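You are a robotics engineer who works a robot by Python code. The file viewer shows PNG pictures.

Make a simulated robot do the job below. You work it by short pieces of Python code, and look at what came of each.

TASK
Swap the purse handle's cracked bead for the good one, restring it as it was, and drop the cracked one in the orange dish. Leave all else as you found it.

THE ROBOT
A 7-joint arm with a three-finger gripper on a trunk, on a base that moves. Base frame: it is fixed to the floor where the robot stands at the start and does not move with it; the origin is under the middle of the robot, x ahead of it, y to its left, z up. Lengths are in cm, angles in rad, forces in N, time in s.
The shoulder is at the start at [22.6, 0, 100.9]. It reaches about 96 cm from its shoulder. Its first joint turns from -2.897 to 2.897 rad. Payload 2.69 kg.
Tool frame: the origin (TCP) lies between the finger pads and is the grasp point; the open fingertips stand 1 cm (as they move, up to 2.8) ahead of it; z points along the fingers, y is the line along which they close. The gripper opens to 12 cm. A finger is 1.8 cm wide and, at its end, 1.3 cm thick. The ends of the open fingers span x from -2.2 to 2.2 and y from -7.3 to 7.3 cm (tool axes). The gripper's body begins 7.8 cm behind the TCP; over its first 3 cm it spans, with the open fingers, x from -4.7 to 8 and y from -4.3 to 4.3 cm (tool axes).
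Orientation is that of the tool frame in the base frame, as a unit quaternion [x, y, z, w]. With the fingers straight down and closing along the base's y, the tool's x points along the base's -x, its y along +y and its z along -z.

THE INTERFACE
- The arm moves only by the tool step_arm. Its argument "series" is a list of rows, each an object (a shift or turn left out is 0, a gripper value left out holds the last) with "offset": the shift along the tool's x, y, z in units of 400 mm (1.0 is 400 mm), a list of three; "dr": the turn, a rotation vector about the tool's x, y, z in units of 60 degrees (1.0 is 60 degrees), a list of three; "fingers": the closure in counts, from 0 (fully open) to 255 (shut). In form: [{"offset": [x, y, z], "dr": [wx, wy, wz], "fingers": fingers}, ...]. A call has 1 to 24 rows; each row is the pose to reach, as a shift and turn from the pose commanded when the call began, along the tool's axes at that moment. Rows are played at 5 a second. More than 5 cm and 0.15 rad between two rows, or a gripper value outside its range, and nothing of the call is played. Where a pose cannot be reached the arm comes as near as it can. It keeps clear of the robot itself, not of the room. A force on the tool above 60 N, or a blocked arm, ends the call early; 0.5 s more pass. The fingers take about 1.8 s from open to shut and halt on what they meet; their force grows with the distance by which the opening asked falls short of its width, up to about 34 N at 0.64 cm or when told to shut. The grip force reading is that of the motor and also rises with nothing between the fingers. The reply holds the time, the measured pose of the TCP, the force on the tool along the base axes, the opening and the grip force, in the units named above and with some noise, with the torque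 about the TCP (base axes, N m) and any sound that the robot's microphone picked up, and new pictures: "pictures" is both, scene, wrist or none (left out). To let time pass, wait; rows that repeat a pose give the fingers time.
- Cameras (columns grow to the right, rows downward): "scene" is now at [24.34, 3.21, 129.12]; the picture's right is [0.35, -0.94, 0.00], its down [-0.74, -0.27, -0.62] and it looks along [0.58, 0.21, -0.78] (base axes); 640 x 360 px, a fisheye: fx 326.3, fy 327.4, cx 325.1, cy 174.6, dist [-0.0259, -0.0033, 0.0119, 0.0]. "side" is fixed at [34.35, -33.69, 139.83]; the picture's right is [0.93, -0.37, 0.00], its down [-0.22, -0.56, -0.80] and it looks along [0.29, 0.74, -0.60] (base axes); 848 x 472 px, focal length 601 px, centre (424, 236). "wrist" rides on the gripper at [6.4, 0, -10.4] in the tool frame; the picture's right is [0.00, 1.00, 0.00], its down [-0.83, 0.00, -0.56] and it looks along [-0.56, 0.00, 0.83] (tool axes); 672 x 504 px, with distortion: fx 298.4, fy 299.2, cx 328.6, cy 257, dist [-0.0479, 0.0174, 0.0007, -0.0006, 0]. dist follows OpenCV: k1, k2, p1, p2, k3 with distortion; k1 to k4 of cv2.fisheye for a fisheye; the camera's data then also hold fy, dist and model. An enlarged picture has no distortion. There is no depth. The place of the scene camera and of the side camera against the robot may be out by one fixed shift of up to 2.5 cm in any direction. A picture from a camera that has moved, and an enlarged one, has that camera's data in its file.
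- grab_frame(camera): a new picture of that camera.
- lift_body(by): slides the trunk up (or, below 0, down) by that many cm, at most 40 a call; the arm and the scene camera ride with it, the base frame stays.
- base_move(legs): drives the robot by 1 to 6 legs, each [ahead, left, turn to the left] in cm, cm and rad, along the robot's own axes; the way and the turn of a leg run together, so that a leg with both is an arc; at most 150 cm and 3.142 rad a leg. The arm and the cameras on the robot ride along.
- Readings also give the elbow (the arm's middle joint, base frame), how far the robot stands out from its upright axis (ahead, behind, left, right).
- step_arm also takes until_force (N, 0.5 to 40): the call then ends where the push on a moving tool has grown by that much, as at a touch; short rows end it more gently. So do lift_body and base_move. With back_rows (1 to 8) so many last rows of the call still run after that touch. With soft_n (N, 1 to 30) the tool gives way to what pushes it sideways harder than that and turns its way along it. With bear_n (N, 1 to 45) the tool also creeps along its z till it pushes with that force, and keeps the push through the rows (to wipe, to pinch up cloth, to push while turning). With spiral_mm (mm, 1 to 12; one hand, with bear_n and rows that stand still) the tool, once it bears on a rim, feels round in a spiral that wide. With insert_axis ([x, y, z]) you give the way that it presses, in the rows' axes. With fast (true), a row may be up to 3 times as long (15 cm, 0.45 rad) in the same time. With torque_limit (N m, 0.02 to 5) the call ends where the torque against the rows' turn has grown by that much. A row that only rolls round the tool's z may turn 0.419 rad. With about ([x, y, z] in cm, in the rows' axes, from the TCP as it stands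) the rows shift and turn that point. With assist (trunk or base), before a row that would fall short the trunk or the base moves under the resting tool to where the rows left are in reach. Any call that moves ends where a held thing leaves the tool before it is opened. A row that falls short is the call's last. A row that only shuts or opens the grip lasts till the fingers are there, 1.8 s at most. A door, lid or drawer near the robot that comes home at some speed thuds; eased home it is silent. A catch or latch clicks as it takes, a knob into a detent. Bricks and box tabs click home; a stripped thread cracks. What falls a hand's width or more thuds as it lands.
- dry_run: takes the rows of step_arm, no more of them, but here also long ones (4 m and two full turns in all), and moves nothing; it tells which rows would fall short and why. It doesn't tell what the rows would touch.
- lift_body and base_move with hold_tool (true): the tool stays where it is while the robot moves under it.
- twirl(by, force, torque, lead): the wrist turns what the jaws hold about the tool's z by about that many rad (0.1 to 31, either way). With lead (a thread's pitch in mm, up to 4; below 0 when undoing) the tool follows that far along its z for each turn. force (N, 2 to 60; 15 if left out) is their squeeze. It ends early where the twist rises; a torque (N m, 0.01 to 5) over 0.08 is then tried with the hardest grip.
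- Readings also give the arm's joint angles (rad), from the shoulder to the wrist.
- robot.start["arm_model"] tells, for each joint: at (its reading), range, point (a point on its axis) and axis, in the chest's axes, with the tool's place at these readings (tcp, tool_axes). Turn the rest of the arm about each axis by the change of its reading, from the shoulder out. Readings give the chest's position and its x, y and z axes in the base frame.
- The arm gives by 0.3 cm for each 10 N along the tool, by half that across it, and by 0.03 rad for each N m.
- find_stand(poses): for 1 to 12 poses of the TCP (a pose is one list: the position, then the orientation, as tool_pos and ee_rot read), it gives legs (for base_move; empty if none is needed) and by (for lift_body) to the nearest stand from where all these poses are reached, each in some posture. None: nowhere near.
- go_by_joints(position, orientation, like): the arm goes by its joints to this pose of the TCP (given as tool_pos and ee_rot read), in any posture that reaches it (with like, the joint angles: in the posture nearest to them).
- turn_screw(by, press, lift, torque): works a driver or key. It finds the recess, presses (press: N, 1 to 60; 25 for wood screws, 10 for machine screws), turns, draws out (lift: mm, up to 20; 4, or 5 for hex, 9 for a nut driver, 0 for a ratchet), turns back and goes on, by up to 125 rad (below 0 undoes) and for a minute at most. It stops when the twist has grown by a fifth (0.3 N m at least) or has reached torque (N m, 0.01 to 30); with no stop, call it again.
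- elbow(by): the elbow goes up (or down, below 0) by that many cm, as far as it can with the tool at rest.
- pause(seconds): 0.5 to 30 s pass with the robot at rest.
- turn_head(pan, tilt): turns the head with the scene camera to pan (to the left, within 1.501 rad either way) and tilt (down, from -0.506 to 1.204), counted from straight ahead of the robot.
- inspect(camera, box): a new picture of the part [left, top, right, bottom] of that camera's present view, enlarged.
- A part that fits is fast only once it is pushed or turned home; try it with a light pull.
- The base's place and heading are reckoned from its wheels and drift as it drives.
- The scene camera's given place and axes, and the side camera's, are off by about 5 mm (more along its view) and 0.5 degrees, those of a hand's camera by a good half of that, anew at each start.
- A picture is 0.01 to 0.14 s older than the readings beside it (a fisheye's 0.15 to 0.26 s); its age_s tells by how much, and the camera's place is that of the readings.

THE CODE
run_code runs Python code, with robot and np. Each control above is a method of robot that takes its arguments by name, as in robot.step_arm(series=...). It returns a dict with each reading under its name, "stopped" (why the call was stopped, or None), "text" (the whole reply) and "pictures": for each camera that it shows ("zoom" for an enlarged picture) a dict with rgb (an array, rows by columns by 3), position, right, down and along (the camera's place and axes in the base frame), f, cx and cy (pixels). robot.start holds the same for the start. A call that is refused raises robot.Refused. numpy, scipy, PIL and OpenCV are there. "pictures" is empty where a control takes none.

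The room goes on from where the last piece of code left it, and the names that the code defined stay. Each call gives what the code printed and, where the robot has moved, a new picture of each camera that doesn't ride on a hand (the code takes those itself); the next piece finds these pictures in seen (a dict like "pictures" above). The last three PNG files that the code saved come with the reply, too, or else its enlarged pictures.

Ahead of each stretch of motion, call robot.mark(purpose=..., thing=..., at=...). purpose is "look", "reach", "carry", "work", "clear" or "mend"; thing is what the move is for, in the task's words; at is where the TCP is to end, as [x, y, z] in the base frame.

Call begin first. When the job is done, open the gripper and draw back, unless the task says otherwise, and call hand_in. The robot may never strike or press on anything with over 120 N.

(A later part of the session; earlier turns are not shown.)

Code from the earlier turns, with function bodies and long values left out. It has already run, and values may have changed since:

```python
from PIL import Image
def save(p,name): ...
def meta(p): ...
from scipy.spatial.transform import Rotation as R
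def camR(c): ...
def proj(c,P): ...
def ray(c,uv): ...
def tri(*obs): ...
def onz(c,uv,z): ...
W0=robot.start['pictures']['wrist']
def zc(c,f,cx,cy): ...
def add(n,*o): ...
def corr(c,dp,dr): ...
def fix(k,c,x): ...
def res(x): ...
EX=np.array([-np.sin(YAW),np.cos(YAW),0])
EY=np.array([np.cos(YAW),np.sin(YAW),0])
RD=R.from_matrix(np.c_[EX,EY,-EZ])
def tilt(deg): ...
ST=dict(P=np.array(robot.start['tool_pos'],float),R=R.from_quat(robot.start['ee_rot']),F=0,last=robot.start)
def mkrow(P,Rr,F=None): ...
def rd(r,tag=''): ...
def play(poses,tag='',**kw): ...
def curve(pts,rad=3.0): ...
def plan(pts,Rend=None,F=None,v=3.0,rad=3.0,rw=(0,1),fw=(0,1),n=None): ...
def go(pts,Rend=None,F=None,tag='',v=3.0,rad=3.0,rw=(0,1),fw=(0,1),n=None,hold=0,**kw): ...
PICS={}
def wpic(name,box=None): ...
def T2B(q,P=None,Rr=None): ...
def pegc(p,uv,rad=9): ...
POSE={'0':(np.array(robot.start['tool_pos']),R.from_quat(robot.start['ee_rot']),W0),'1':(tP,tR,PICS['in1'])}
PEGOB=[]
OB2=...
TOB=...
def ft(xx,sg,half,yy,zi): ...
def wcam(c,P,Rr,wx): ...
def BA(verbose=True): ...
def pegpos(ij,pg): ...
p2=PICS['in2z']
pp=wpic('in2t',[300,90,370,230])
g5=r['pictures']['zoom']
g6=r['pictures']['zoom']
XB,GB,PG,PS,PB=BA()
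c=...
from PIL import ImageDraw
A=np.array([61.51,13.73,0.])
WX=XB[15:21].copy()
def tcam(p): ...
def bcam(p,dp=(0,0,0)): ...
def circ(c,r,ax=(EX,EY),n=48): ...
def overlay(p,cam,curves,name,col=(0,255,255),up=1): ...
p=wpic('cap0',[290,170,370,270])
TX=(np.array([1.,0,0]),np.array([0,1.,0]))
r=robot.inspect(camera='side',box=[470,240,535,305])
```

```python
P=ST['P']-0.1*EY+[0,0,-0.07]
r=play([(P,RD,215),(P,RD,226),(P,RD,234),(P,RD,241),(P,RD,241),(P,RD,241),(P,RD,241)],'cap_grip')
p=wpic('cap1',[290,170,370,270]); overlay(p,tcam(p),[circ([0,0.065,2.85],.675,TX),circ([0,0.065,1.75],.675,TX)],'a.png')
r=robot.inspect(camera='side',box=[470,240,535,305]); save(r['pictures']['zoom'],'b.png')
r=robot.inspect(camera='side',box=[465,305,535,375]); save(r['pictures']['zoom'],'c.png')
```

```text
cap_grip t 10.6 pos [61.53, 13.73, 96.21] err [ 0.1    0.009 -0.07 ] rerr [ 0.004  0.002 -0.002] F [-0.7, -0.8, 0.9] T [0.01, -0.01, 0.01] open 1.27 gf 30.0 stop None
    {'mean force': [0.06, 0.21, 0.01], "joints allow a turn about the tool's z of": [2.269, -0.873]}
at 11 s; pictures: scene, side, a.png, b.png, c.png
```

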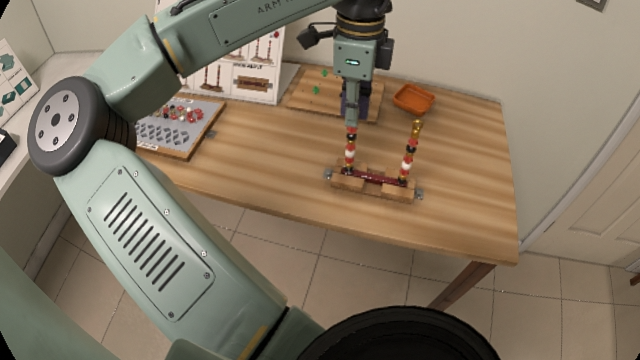

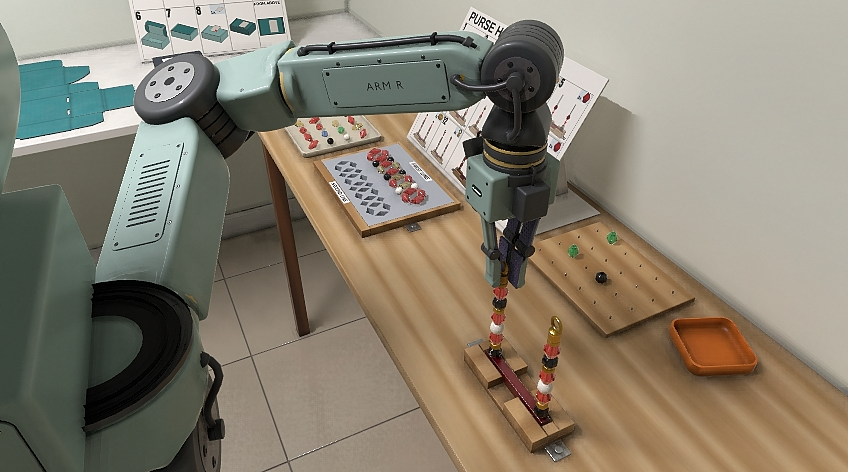

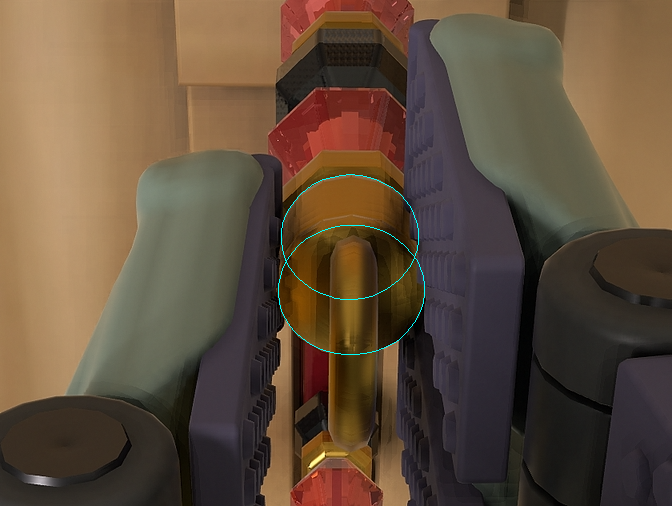

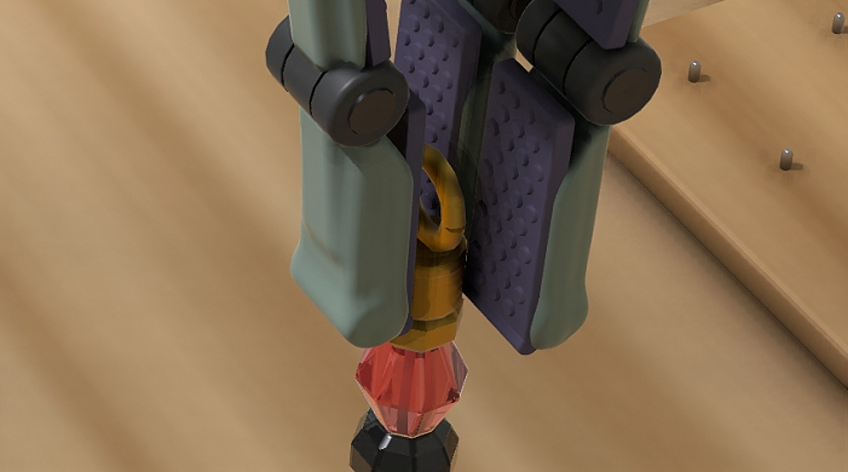

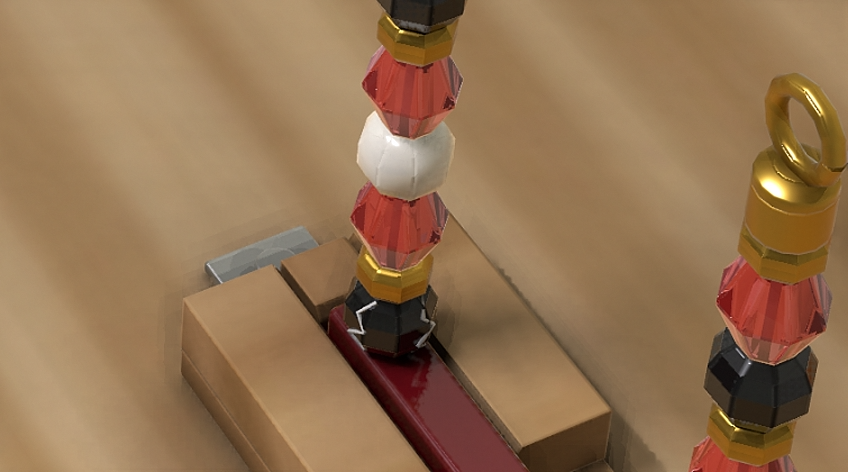

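```python
CAPGRIP=dict(P=ST['P'].copy(),read=np.array(ST['last']['tool_pos']))
robot.mark(purpose='work',thing="pull the ring cap off the purse handle's rod",at=list(ST['P']+[0,0,2.5]))
P=ST['P'].copy()
r=play([(P+[0,0,z],RD,241) for z in (.1,.2,.3,.4,.5,.5,.5)],'cap_pull',until_force=15); print(r['text'])
r=robot.inspect(camera='side',box=[470,240,535,305]); save(r['pictures']['zoom'],'b.png')
r=robot.inspect(camera='side',box=[465,305,535,375]); save(r['pictures']['zoom'],'c.png')
```

```text
cap_pull t 12.2 pos [61.43, 13.68, 96.56] err [-0.    -0.041 -0.22 ] rerr [ 0.003  0.    -0.002] F [0.1, -1.1, -1.6] T [-0.07, -0.03, -0.02] open 1.27 gf 29.8 stop None
    {'mean force': [0.26, -0.32, -2.12], "joints allow a turn about the tool's z of": [2.269, -0.873]}
t: 12.2
tool_pos: [61.43, 13.68, 96.56]
ee_rot: [0.675, 0.738, -0.001, -0.001]
force: [0.1, -1.1, -1.6]
mean force: [0.26, -0.32, -2.12]
torque: [-0.07, -0.03, -0.02]
opening: 1.27
gripper_force: 29.8
joint angles: [-1.391, 1.85, 1.225, 1.977, -1.972, -1.765, 0.808]
elbow: [32.08, 32.98, 111.97]
joints allow a turn about the tool's z of: [2.269, -0.873]
trunk travel left (down, up): [-58.6, 2.7]
robot x, y, heading: [0.26, -0.18, -0.0]
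stands out: [66.5, 30.6, 40.5, 30.6]
chest position: [12.61, 0.02, 100.81]
chest axes: [[1.0, 0.0, -0.0001], [0.0, 1.0, 0.0], [0.0001, 0.0, 1.0]]
head pan, tilt: [0.353, 0.902]
at 12 s; pictures: scene, side, b.png, c.png
```

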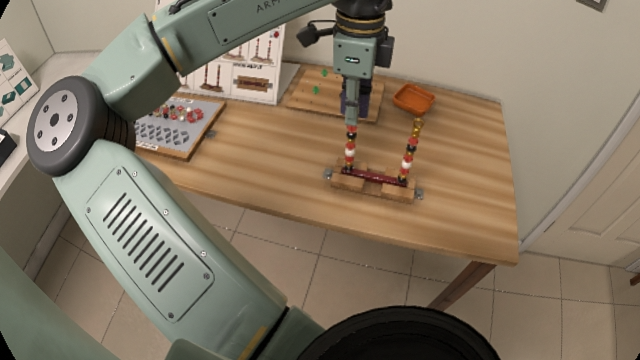

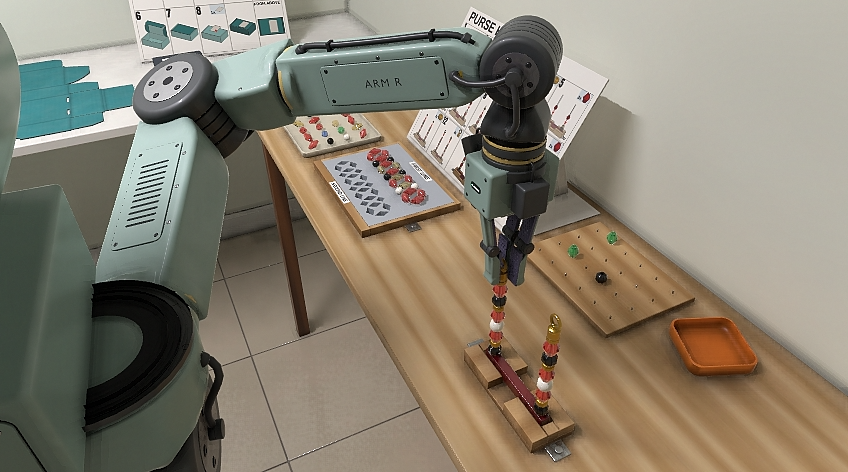

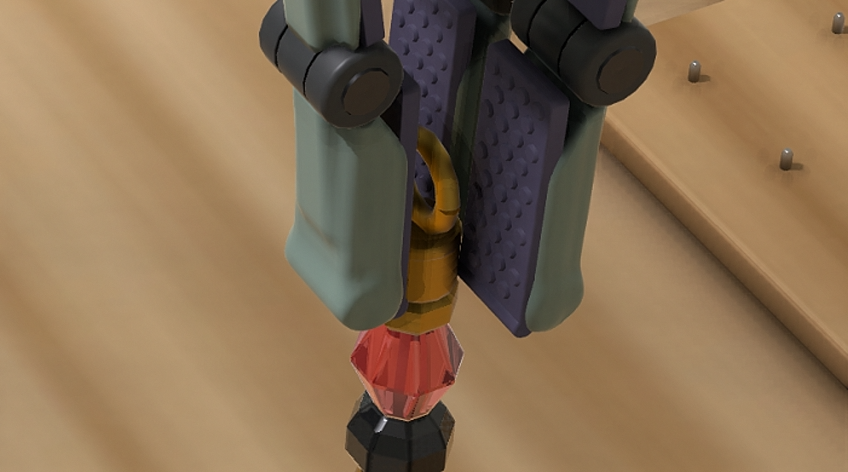

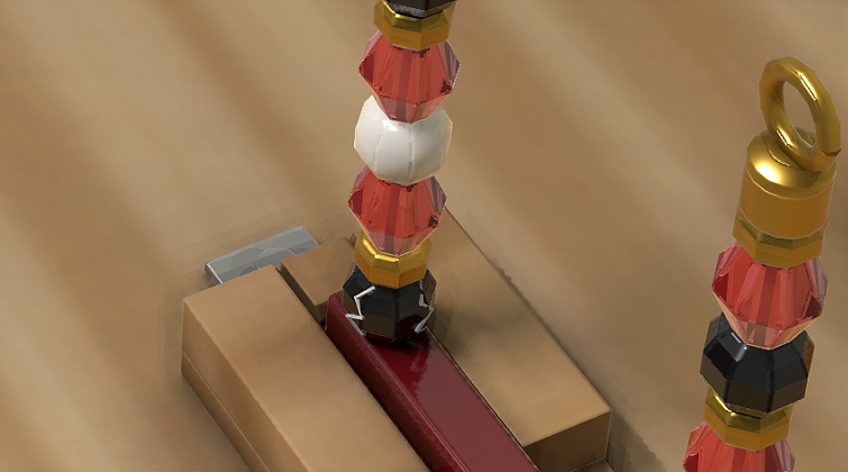

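```python
robot.mark(purpose='work',thing="loosen the ring cap of the purse handle",at=list(CAPGRIP['P']))
P=CAPGRIP['P'].copy()
r=play([(P+[0,0,z],RD,241) for z in (.3,.1,0,0,0)],'cap_down')
def rz(a,R0=None): return (RD if R0 is None else R0)*R.from_rotvec([0,0,a])
r=play([(P,rz(-a),241) for a in (.04,.08,.12,.16,.2,.25,.3,.35,.35,.35)],'cap_twist',torque_limit=0.2); print(r['text'])
p=wpic('cap2',[270,120,390,330]); save(p,'a.png')
r=robot.inspect(camera='side',box=[470,240,535,305]); save(r['pictures']['zoom'],'b.png')
r=robot.inspect(camera='side',box=[465,305,535,375]); save(r['pictures']['zoom'],'c.png')
```

```text
cap_down t 13.3 pos [61.27, 13.67, 96.16] err [-0.16  -0.051 -0.12 ] rerr [ 0.003  0.003 -0.002] F [0.0, 0.1, 0.4] T [0.02, -0.01, 0.03] open 1.23 gf 29.9 stop None
    {'mean force': [-0.07, 0.33, 0.65], "joints allow a turn about the tool's z of": [2.269, -0.873]}
cap_twist t 15.4 pos [61.32, 13.71, 96.16] err [-0.11  -0.011 -0.12 ] rerr [0.001 0.002 0.005] F [-0.8, -0.1, 1.1] T [-0.01, -0.01, 0.04] open 1.23 gf 30.3 stop None
    {'mean force': [0.23, -0.6, 0.38], "joints allow a turn about the tool's z of": [2.618, -0.524]}
t: 15.4
tool_pos: [61.32, 13.71, 96.16]
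ee_rot: [0.539, 0.842, 0.0, -0.001]
force: [-0.8, -0.1, 1.1]
mean force: [0.23, -0.6, 0.38]
torque: [-0.01, -0.01, 0.04]
opening: 1.23
gripper_force: 30.3
joint angles: [-1.412, 1.902, 1.264, 1.981, -2.002, -1.705, 0.489]
elbow: [31.36, 32.85, 113.25]
joints allow a turn about the tool's z of: [2.618, -0.524]
trunk travel left (down, up): [-58.6, 2.7]
robot x, y, heading: [0.26, -0.18, -0.0]
stands out: [66.6, 30.6, 40.3, 30.6]
chest position: [12.65, 0.03, 100.74]
chest axes: [[1.0, 0.0, 0.0], [0.0, 1.0, 0.0], [0.0, 0.0, 1.0]]
head pan, tilt: [0.353, 0.902]
at 15 s; pictures: scene, side, a.png, b.png, c.png
```

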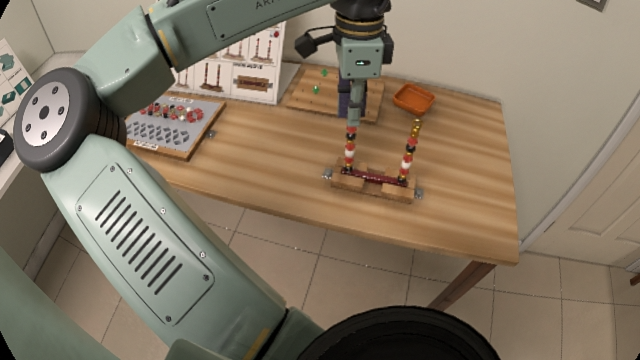

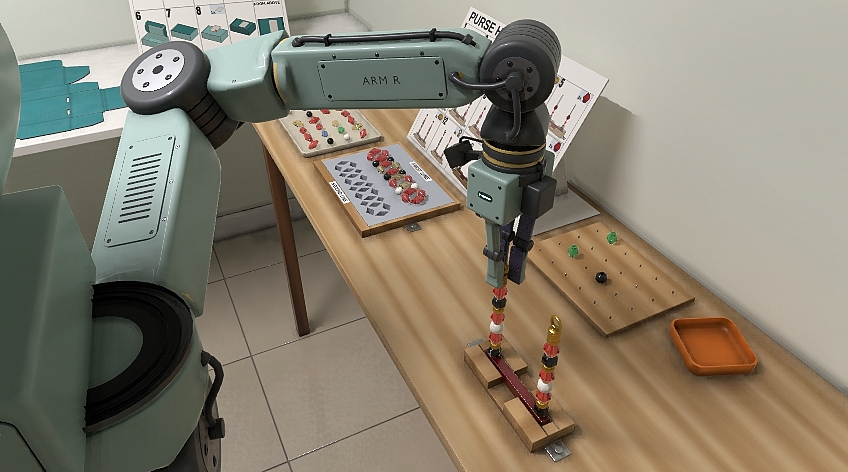

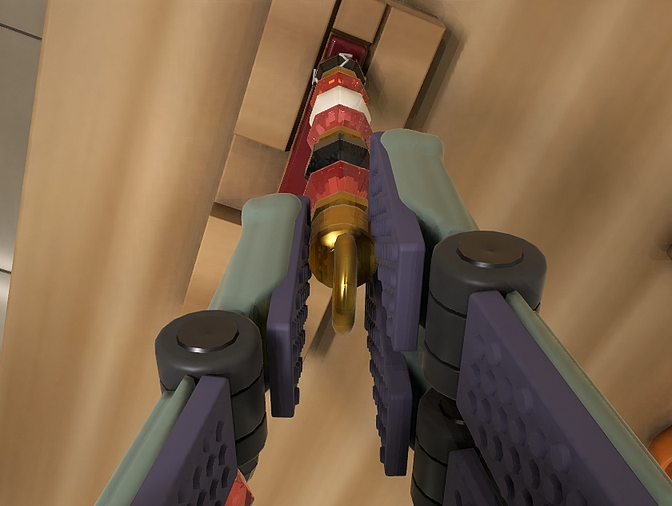

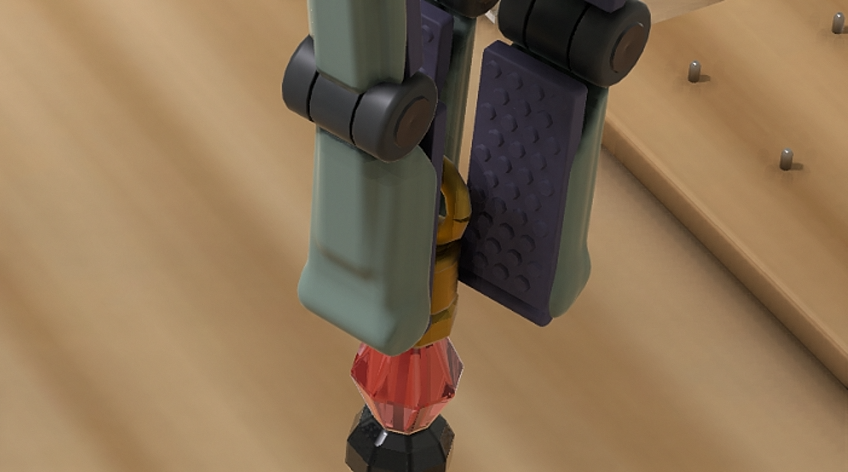

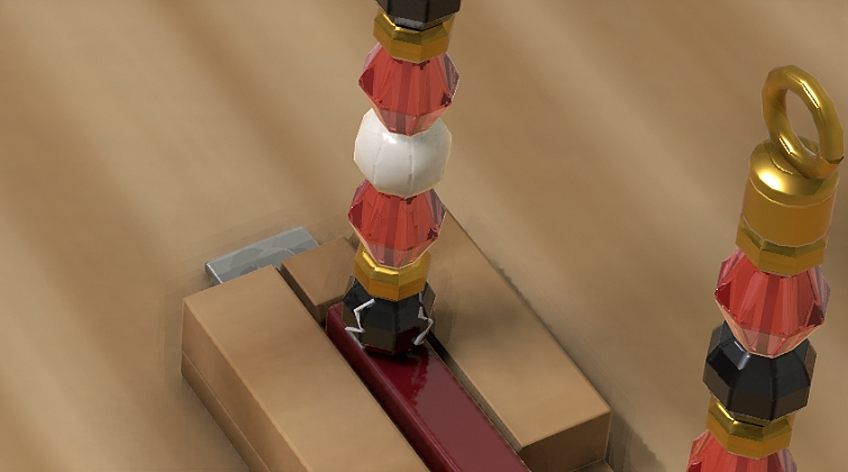

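```python
robot.mark(purpose='work',thing="twist the ring cap off the purse handle's rod",at=list(CAPGRIP['P']+[0,0,.5]))
P=CAPGRIP['P'].copy()
r=play([(P+[0,0,.5*t],rz(-.35-.4*t),241) for t in list(np.linspace(.125,1,8))+[1,1]],'cap_twist2',torque_limit=0.2); print(r['text'])
p=wpic('cap3',[270,120,390,330]); save(p,'a.png')
r=robot.inspect(camera='side',box=[470,240,535,305]); save(r['pictures']['zoom'],'b.png')
r=robot.inspect(camera='side',box=[465,305,535,375]); save(r['pictures']['zoom'],'c.png')
```

```text
cap_twist2 t 17.5 pos [61.41, 13.72, 96.58] err [-0.02  -0.001 -0.2  ] rerr [0.002 0.006 0.001] F [1.2, -0.8, -1.6] T [-0.02, 0.05, -0.02] open 1.23 gf 29.9 stop None
    {'mean force': [-0.12, -0.74, -2.02], "joints allow a turn about the tool's z of": [2.967, -0.175]}
t: 17.5
tool_pos: [61.41, 13.72, 96.58]
ee_rot: [0.359, 0.933, 0.0, -0.003]
force: [1.2, -0.8, -1.6]
mean force: [-0.12, -0.74, -2.02]
torque: [-0.02, 0.05, -0.02]
opening: 1.23
gripper_force: 29.9
joint angles: [-1.421, 1.943, 1.278, 1.976, -2.03, -1.677, 0.101]
elbow: [30.89, 32.52, 114.75]
joints allow a turn about the tool's z of: [2.967, -0.175]
trunk travel left (down, up): [-58.6, 2.7]
robot x, y, heading: [0.26, -0.18, -0.0]
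stands out: [66.6, 30.6, 39.9, 30.6]
chest position: [12.66, 0.02, 100.78]
chest axes: [[1.0, 0.0, -0.0001], [0.0, 1.0, 0.0001], [0.0001, -0.0001, 1.0]]
head pan, tilt: [0.353, 0.902]
at 18 s; pictures: scene, side, a.png, b.png, c.png
```

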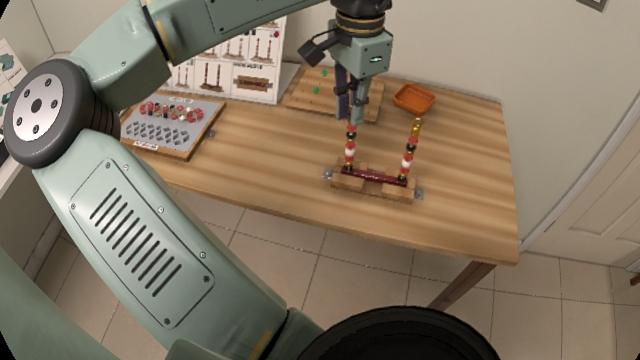

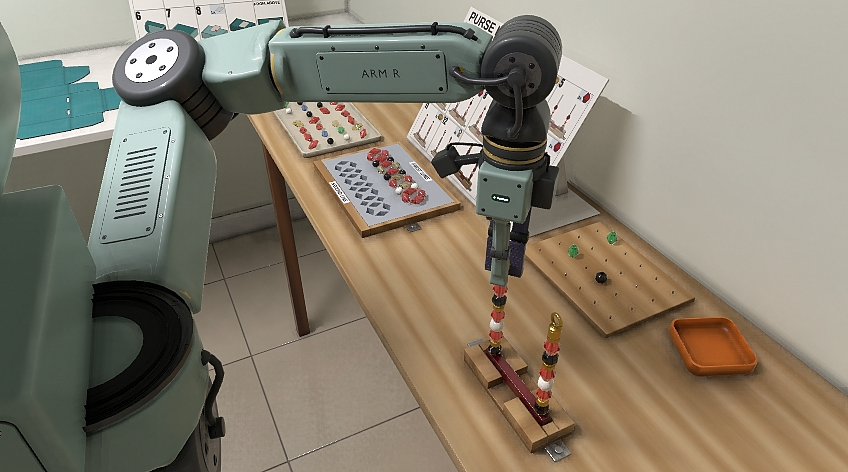

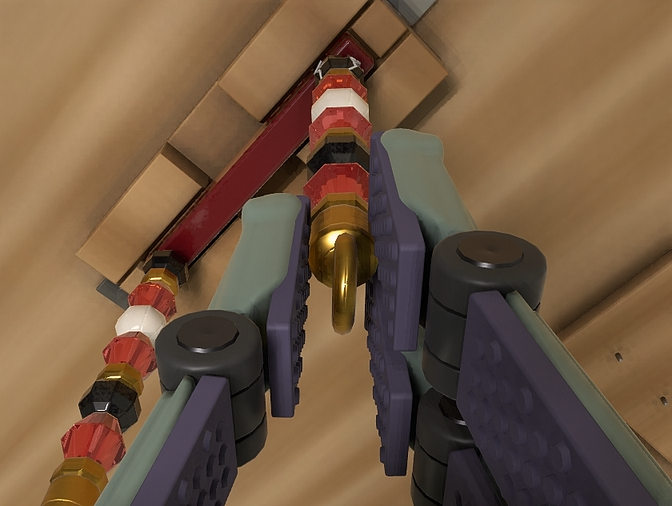

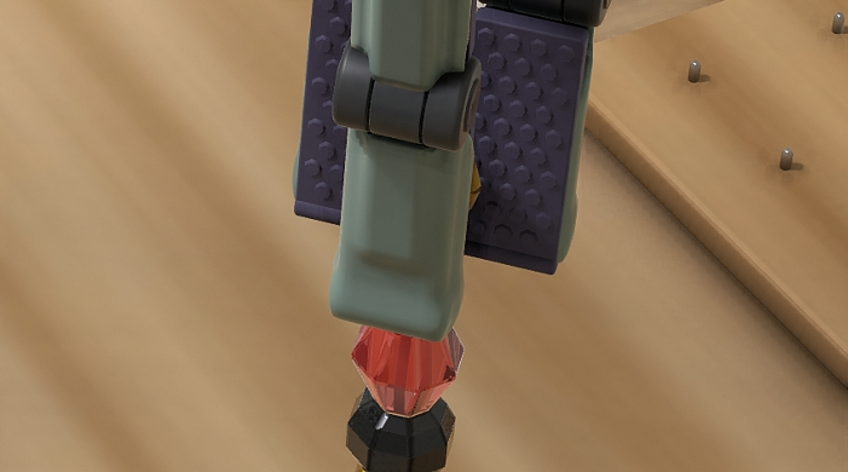

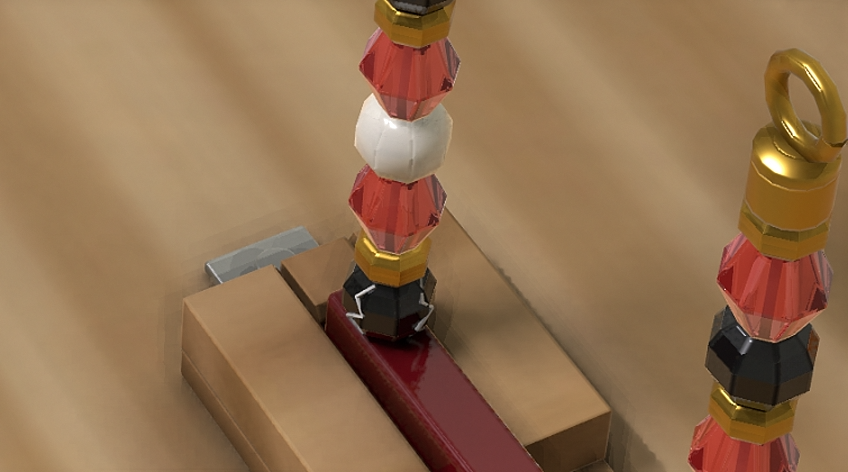

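```python
robot.mark(purpose='work',thing="feel how the ring cap is fastened",at=list(CAPGRIP['P']))
P=CAPGRIP['P'].copy()
rows=[(P+[0,0,z],rz(a),241) for z,a in ((.3,-.68),(.1,-.56),(-.05,-.42),(-.1,-.28),(-.1,-.14),(-.1,0),(-.1,.1),(-.1,.2),(-.1,.3),(-.1,.4),(-.1,.4),(-.1,.4),(-.1,.4))]
r=play(rows,'cap_back',torque_limit=0.1); print(r['text'])
p=wpic('cap4',[270,120,390,330]); save(p,'a.png')
r=robot.inspect(camera='side',box=[470,240,535,305]); save(r['pictures']['zoom'],'b.png')
r=robot.inspect(camera='side',box=[465,305,535,375]); save(r['pictures']['zoom'],'c.png')
```

```text
cap_back t 22.6 pos [61.43, 13.75, 96.23] err [-0.     0.029  0.05 ] rerr [-0.001  0.009  0.001] F [0.5, 1.0, 2.5] T [0.07, -0.03, 0.02] open 1.23 gf 29.3 stop None
    {'mean force': [0.36, -0.15, 3.52], "joints allow a turn about the tool's z of": [1.745, -1.047]}
t: 22.6
tool_pos: [61.43, 13.75, 96.23]
ee_rot: [0.809, 0.588, 0.004, -0.002]
force: [0.5, 1.0, 2.5]
mean force: [0.36, -0.15, 3.52]
torque: [0.07, -0.03, 0.02]
opening: 1.23
gripper_force: 29.3
joint angles: [-1.386, 1.822, 1.215, 1.991, -1.946, -1.78, 1.194]
elbow: [32.17, 32.98, 111.02]
joints allow a turn about the tool's z of: [1.745, -1.047]
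trunk travel left (down, up): [-58.6, 2.7]
robot x, y, heading: [0.26, -0.18, -0.0]
stands out: [66.4, 30.6, 40.6, 30.6]
chest position: [12.64, 0.03, 100.79]
chest axes: [[1.0, 0.0, 0.0002], [0.0, 1.0, 0.0], [-0.0002, 0.0, 1.0]]
head pan, tilt: [0.353, 0.902]
at 23 s; pictures: scene, side, a.png, b.png, c.png
```

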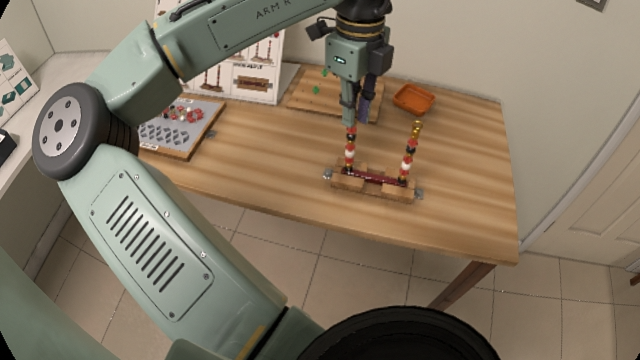

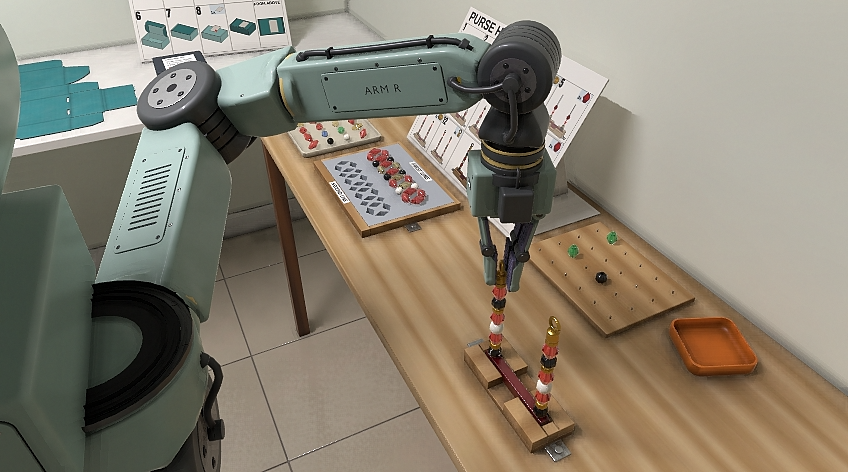

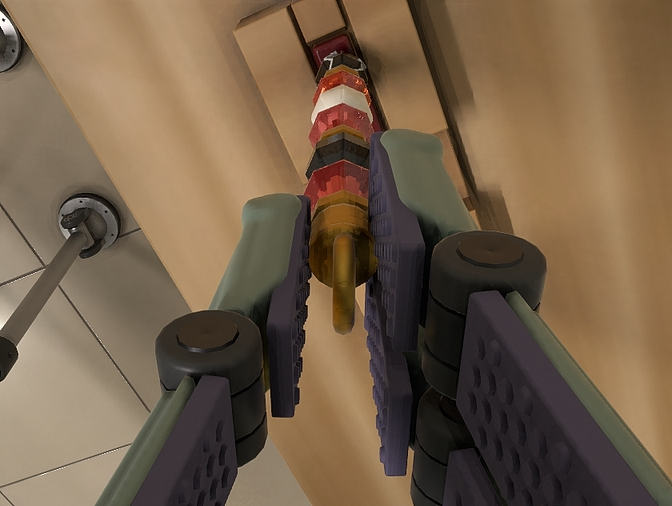

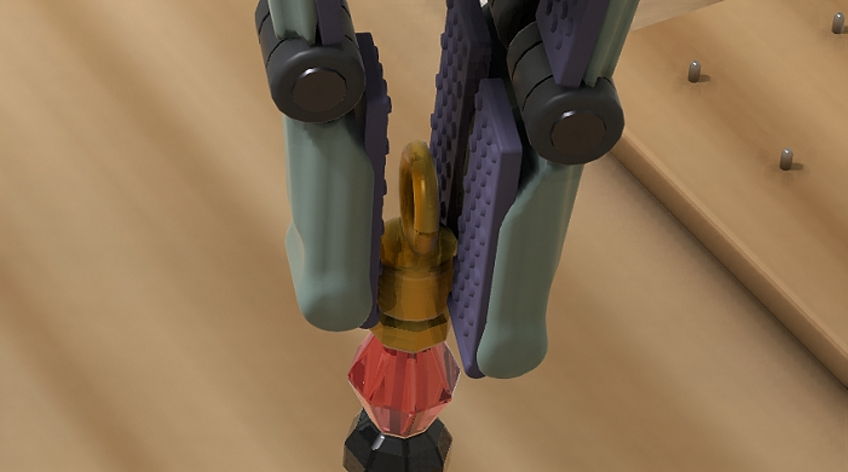

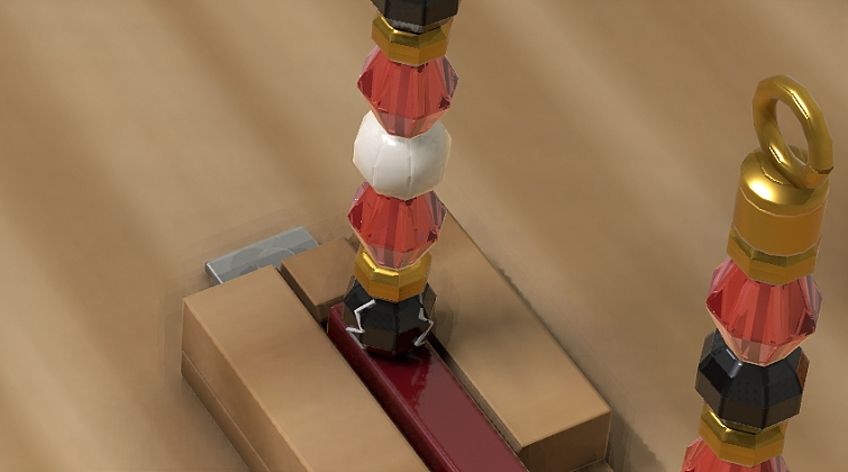

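```python
p=wpic('slot',[290,110,380,180]); print({k:p[k] for k in('f','cx','cy')}); save(p,'a.png')
r=robot.inspect(camera='side',box=[480,360,590,470]); j1=r['pictures']['zoom']; print(meta(j1)); save(j1,'b.png')
r=robot.inspect(camera='scene',box=[320,145,430,215]); j2=r['pictures']['zoom']; print(meta(j2)); save(j2,'c.png')
```

```text
{'f': 2109.4, 'cx': 289.6, 'cy': 1050.1}
{'position': array([ 34.35, -33.69, 139.83]), 'right': array([ 0.93 , -0.368,  0.   ]), 'down': array([-0.222, -0.56 , -0.798]), 'along': array([ 0.294,  0.742, -0.602]), 'f': 2580.4, 'cx': -52.3, 'cy': -532.1, 'age_s': 0.094}
{'position': array([ 24.32,   3.21, 129.13]), 'right': array([ 0.345, -0.939,  0.   ]), 'down': array([-0.736, -0.271, -0.62 ]), 'along': array([ 0.582,  0.214, -0.785]), 'f': 1820.2, 'cx': 28.3, 'cy': 288.1, 'age_s': 0.215}
at 23 s; pictures: a.png, b.png, c.png
```

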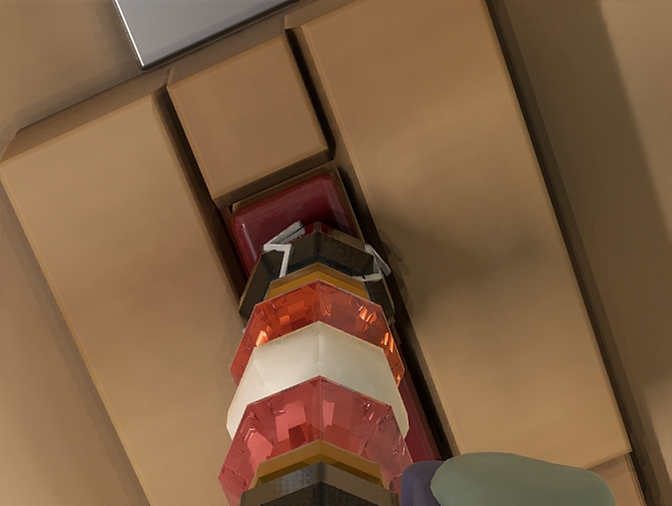

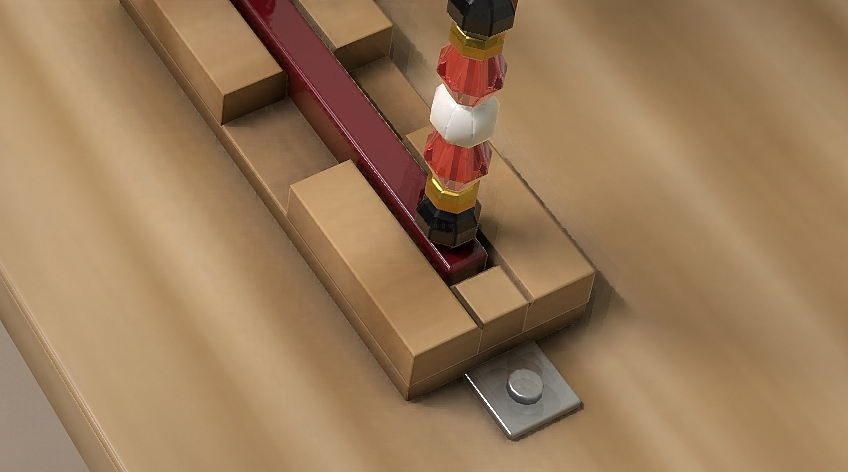

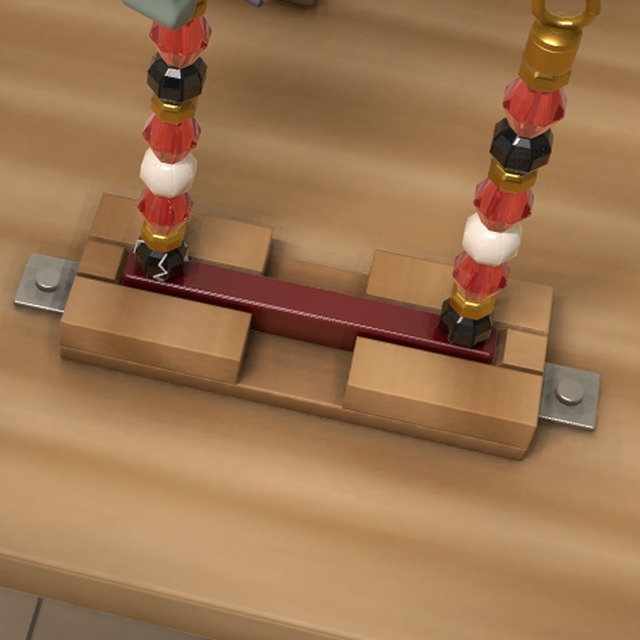

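```python
J1=fix('S',j1,XB); J2=fix('C',j2,XB)
def loc(P): d=P-A; return np.array([d@EY,d@EX,P[2]])
for n,a,b in [('top corner',(415,355),(537,428)),('bottom',(411,400),(524,459)),('notch floor',(222,124),(237,382)),('notch top',(222,95),(243,350)),('bar top',(449,267),(491,349)),('far top',(594,270),(552,287)),('bolt',(525,384),(570,390)),('blackB',(449,218),(467,322)),('whiteB',(464,113),(492,236))]:
    P,e=tri((J1,a),(J2,b)); print(n,P,loc(P),e)
c=bcam(PICS['slot'])
for n,uv,z in [('endblk TL',(170,87),80.05),('endblk TR',(282,35),80.05),('endblk BL',(213,196),80.05),('endblk BR',(326,146),80.05),('wallL top',(152,96),80.05),('wallR top',(301,27),80.05),('slotL',(167,84),79.8),('slotR',(286,27),79.8),('inner L',(229,207),79.8),('inner R',(335,160),79.8),('barL',(229,222),80.1),('barR',(338,178),80.1),('jigL',(0,163),80.05),('jigR',(628,455),80.05)]:
    print(n,loc(onz(c,uv,z)))
```

```text
top corner [59.649  0.4   80.115] [ -3.016 -13.117  80.115] [0.033, 0.033]
bottom [59.79   0.395 78.027] [ -2.876 -13.134  78.027] [0.008, 0.008]
notch floor [58.872 10.119 78.844] [-2.943 -3.367 78.844] [0.028, 0.028]
notch top [58.813 10.034 80.503] [-3.009 -3.447 80.503] [0.195, 0.195]
bar top [61.887  2.392 80.414] [ -0.613 -11.327  80.414] [0.093, 0.093]
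far top [65.604  0.972 80.082] [  2.967 -13.067  80.082] [0.0, 0.0]
bolt [62.753 -0.523 78.453] [ -0.004 -14.307  78.453] [0.023, 0.023]
blackB [62.366  3.41  80.961] [ -0.046 -10.356  80.961] [0.017, 0.017]
whiteB [62.286  3.461 85.436] [ -0.121 -10.297  85.436] [0.046, 0.046]
endblk TL [-0.545  2.763 80.05 ]
endblk TR [ 0.875  2.765 80.05 ]
endblk BL [-0.57   1.468 80.05 ]
endblk BR [ 0.89   1.462 80.05 ]
wallL top [-0.78   2.756 80.05 ]
wallR top [ 1.109  2.757 80.05 ]
slotL [-0.591  2.775 79.8  ]
slotR [ 0.938  2.794 79.8  ]
inner L [-0.469  1.234 79.8  ]
inner R [ 0.918  1.231 79.8  ]
barL [-0.508  1.132 80.1  ]
barR [ 0.89   1.085 80.1  ]
jigL [-2.754  2.789 80.05 ]
jigR [ 3.06  -3.463 80.05 ]
at 23 s; pictures: none, as the robot has not moved
```

```python
PIV=A-0.7*EY+[0,0,79.5]
def lean(phi,up=0,yaw=0):
    Q=R.from_rotvec(-EX*phi); return (PIV+Q.apply(CAPGRIP['P']+[0,0,up]-PIV),Q*rz(yaw),241)
robot.mark(purpose='work',thing="lean the handle so its stand holds it, and pull the ring cap off",at=list(lean(.06,2)[0]))
rows=[lean(0,-.03,.27),lean(0.005,0,.14),lean(.012,0,0)]+[lean(f) for f in (.024,.036,.048,.06,.06,.06,.06)]
r=play(rows,'lean',until_force=5)
r=robot.inspect(camera='side',box=[470,240,535,305]); save(r['pictures']['zoom'],'b.png')
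r=robot.inspect(camera='side',box=[465,305,535,375]); save(r['pictures']['zoom'],'c.png')
```

```text
lean t 24.8 pos [60.36, 13.87, 96.13] err [-0.067  0.237 -0.157] rerr [ 0.     0.006 -0.   ] F [0.8, -0.6, -0.1] T [0.05, -0.07, -0.06] open 1.23 gf 29.9 stop None
    {'mean force': [0.25, -0.79, -0.13], "joints allow a turn about the tool's z of": [2.269, -0.698]}
at 25 s; pictures: scene, side, b.png, c.png
```

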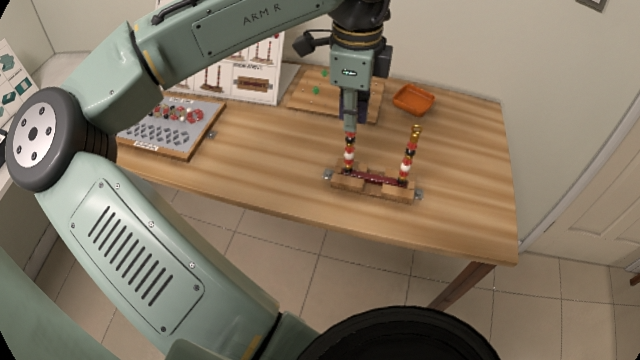

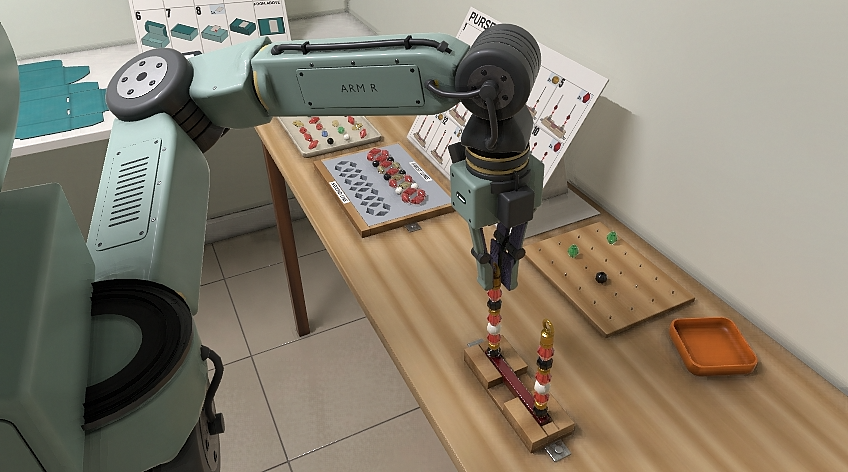

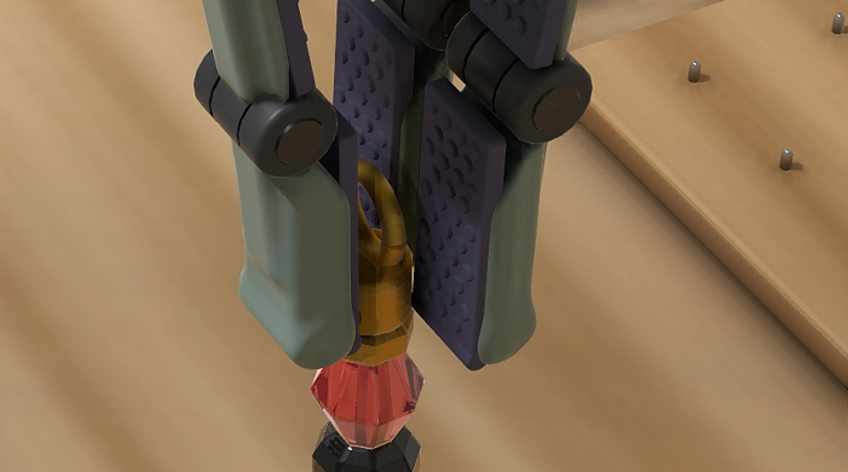

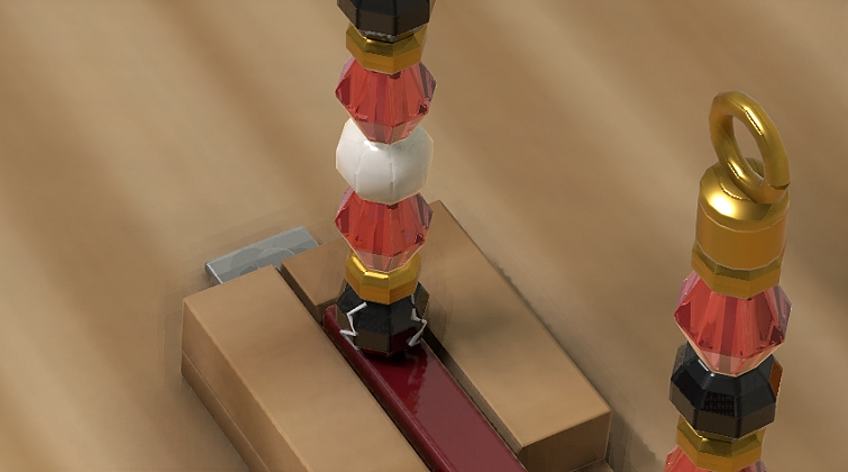

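```python
rows=[lean(f) for f in (.07,.08,.09,.10,.10,.10,.10,.10)]
r=play(rows,'lean2',until_force=4)
r=robot.inspect(camera='side',box=[465,305,535,375]); save(r['pictures']['zoom'],'c.png')
p=wpic('lean2',[270,120,390,330]); save(p,'a.png')
```

```text
lean2 t 26.6 pos [59.82, 13.56, 96.26] err [ 0.062 -0.015  0.002] rerr [ 0.004 -0.002  0.004] F [-0.2, -0.4, -1.3] T [0.0, -0.04, 0.03] open 1.23 gf 29.3 stop None
    {'mean force': [0.18, -0.16, -0.51], "joints allow a turn about the tool's z of": [2.269, -0.698]}
at 27 s; pictures: scene, side, c.png, a.png
```

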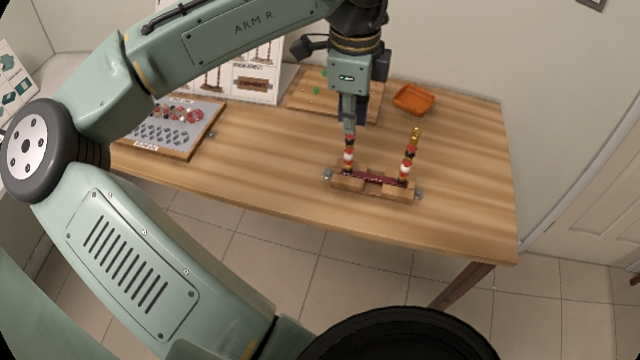

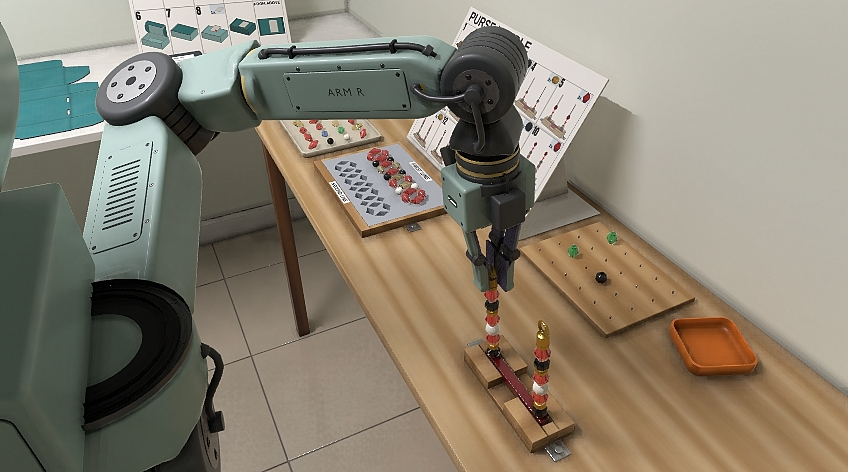

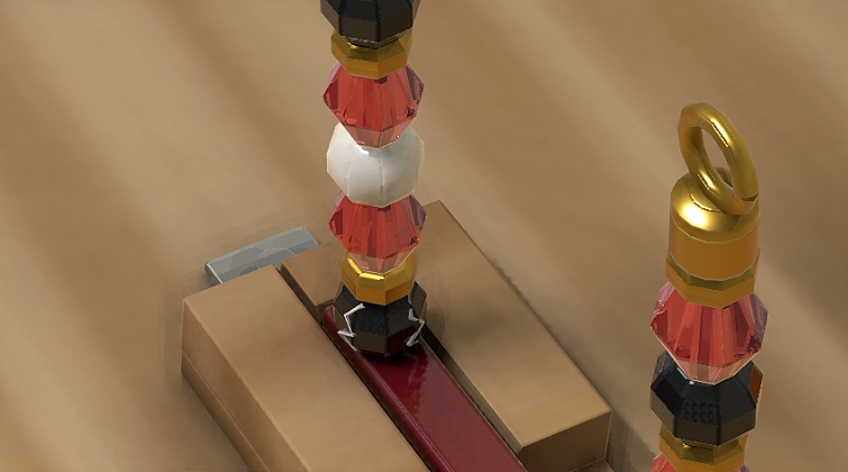

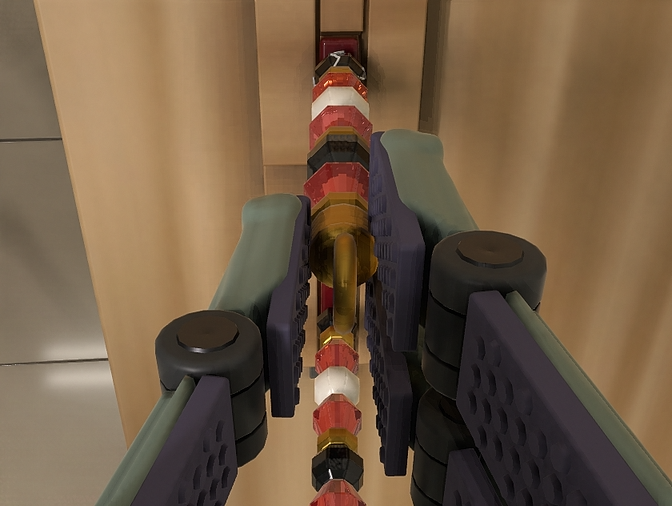

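```python
rows=[lean(f,-.06) for f in (.11,.12,.13,.14,.15,.15,.15,.15,.15)]
r=play(rows,'lean3',until_force=3.5)
r=robot.inspect(camera='side',box=[465,305,535,375]); save(r['pictures']['zoom'],'c.png')
p=wpic('lean3',[290,110,380,180]); save(p,'a.png')
```

```text
lean3 t 28.4 pos [59.19, 13.58, 96.08] err [0. 0. 0.] rerr [0. 0. 0.] F [2.1, 0.0, 0.4] T [-0.04, 0.02, 0.0] open 1.23 gf 29.3 stop stopped in row 6: the force on the tool changed by as much as was asked; the commanded pose now lies on the row's line, as far along as the tool got
    {"joints allow a turn about the tool's z of": [2.269, -0.873], 'stopped in row 6': "the force on the tool changed by as much as was asked; the commanded pose now lies on the row's line, as far along as the tool got"}
at 28 s; pictures: scene, side, c.png, a.png
```

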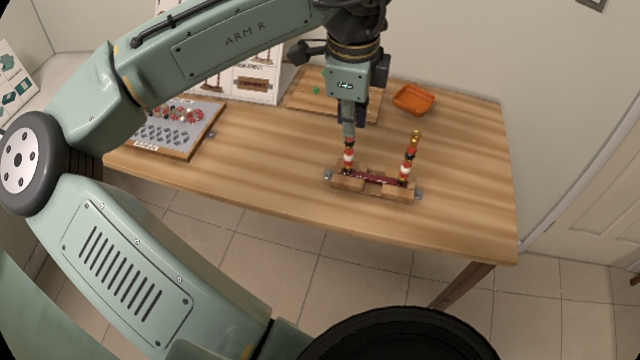

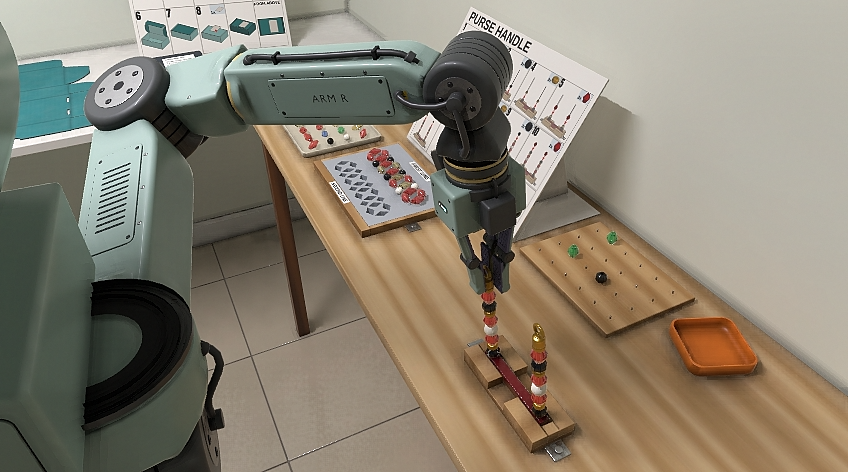

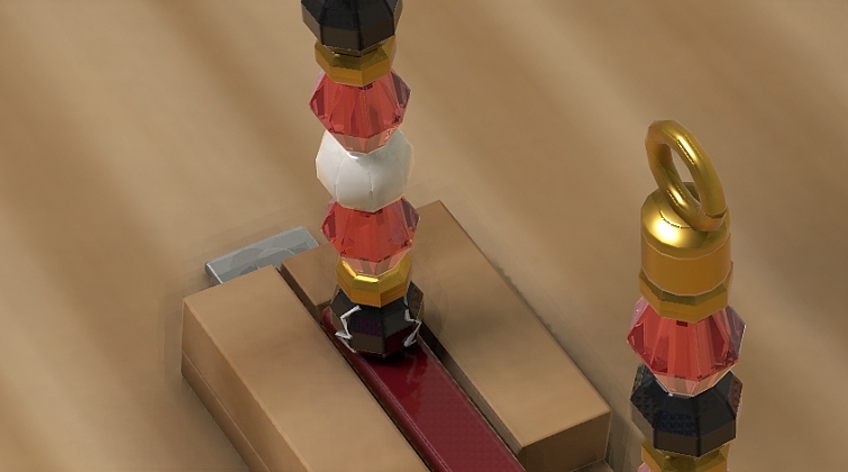

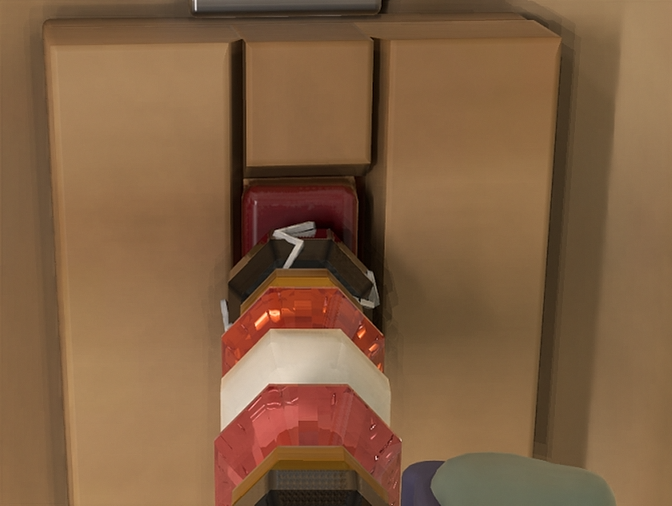

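```python
P0=ST['P'].copy(); R0=ST['R']; print((RD.inv()*R0).as_rotvec())
rows=[(P0+R0.apply([0,-.06,-z]),R0,241) for z in (0,.1,.2,.3,.4,.5,.6,.6,.6,.6)]
r=play(rows,'pull3',until_force=16); print(r['text'])
r=robot.inspect(camera='side',box=[465,305,535,375]); save(r['pictures']['zoom'],'c.png')
r=robot.inspect(camera='side',box=[460,240,525,305]); save(r['pictures']['zoom'],'b.png')
p=wpic('pull3',[290,160,370,260]); save(p,'a.png')
```

```text
[-0.146  0.004  0.004]
pull3 t 30.6 pos [59.02, 13.44, 96.17] err [-0.024 -0.125 -0.495] rerr [0.003 0.    0.   ] F [4.1, -1.7, -9.4] T [0.01, -0.02, -0.02] open 1.23 gf 30.4 stop None
    {'mean force': [3.59, -0.81, -10.72], "joints allow a turn about the tool's z of": [2.269, -0.698]}
t: 30.6
tool_pos: [59.02, 13.44, 96.17]
ee_rot: [0.675, 0.734, 0.054, 0.047]
force: [4.1, -1.7, -9.4]
mean force: [3.59, -0.81, -10.72]
torque: [0.01, -0.02, -0.02]
opening: 1.23
gripper_force: 30.4
joint angles: [-1.529, 1.84, 1.164, 2.161, -1.92, -1.644, 0.77]
elbow: [27.07, 34.36, 111.92]
joints allow a turn about the tool's z of: [2.269, -0.698]
trunk travel left (down, up): [-58.7, 2.6]
robot x, y, heading: [0.26, -0.18, -0.0]
stands out: [62.3, 30.6, 41.6, 30.6]
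chest position: [12.58, -0.05, 101.04]
chest axes: [[1.0, 0.0, -0.0009], [0.0, 1.0, -0.0001], [0.0009, 0.0001, 1.0]]
head pan, tilt: [0.353, 0.902]
at 31 s; pictures: scene, side, c.png, b.png, a.png
```

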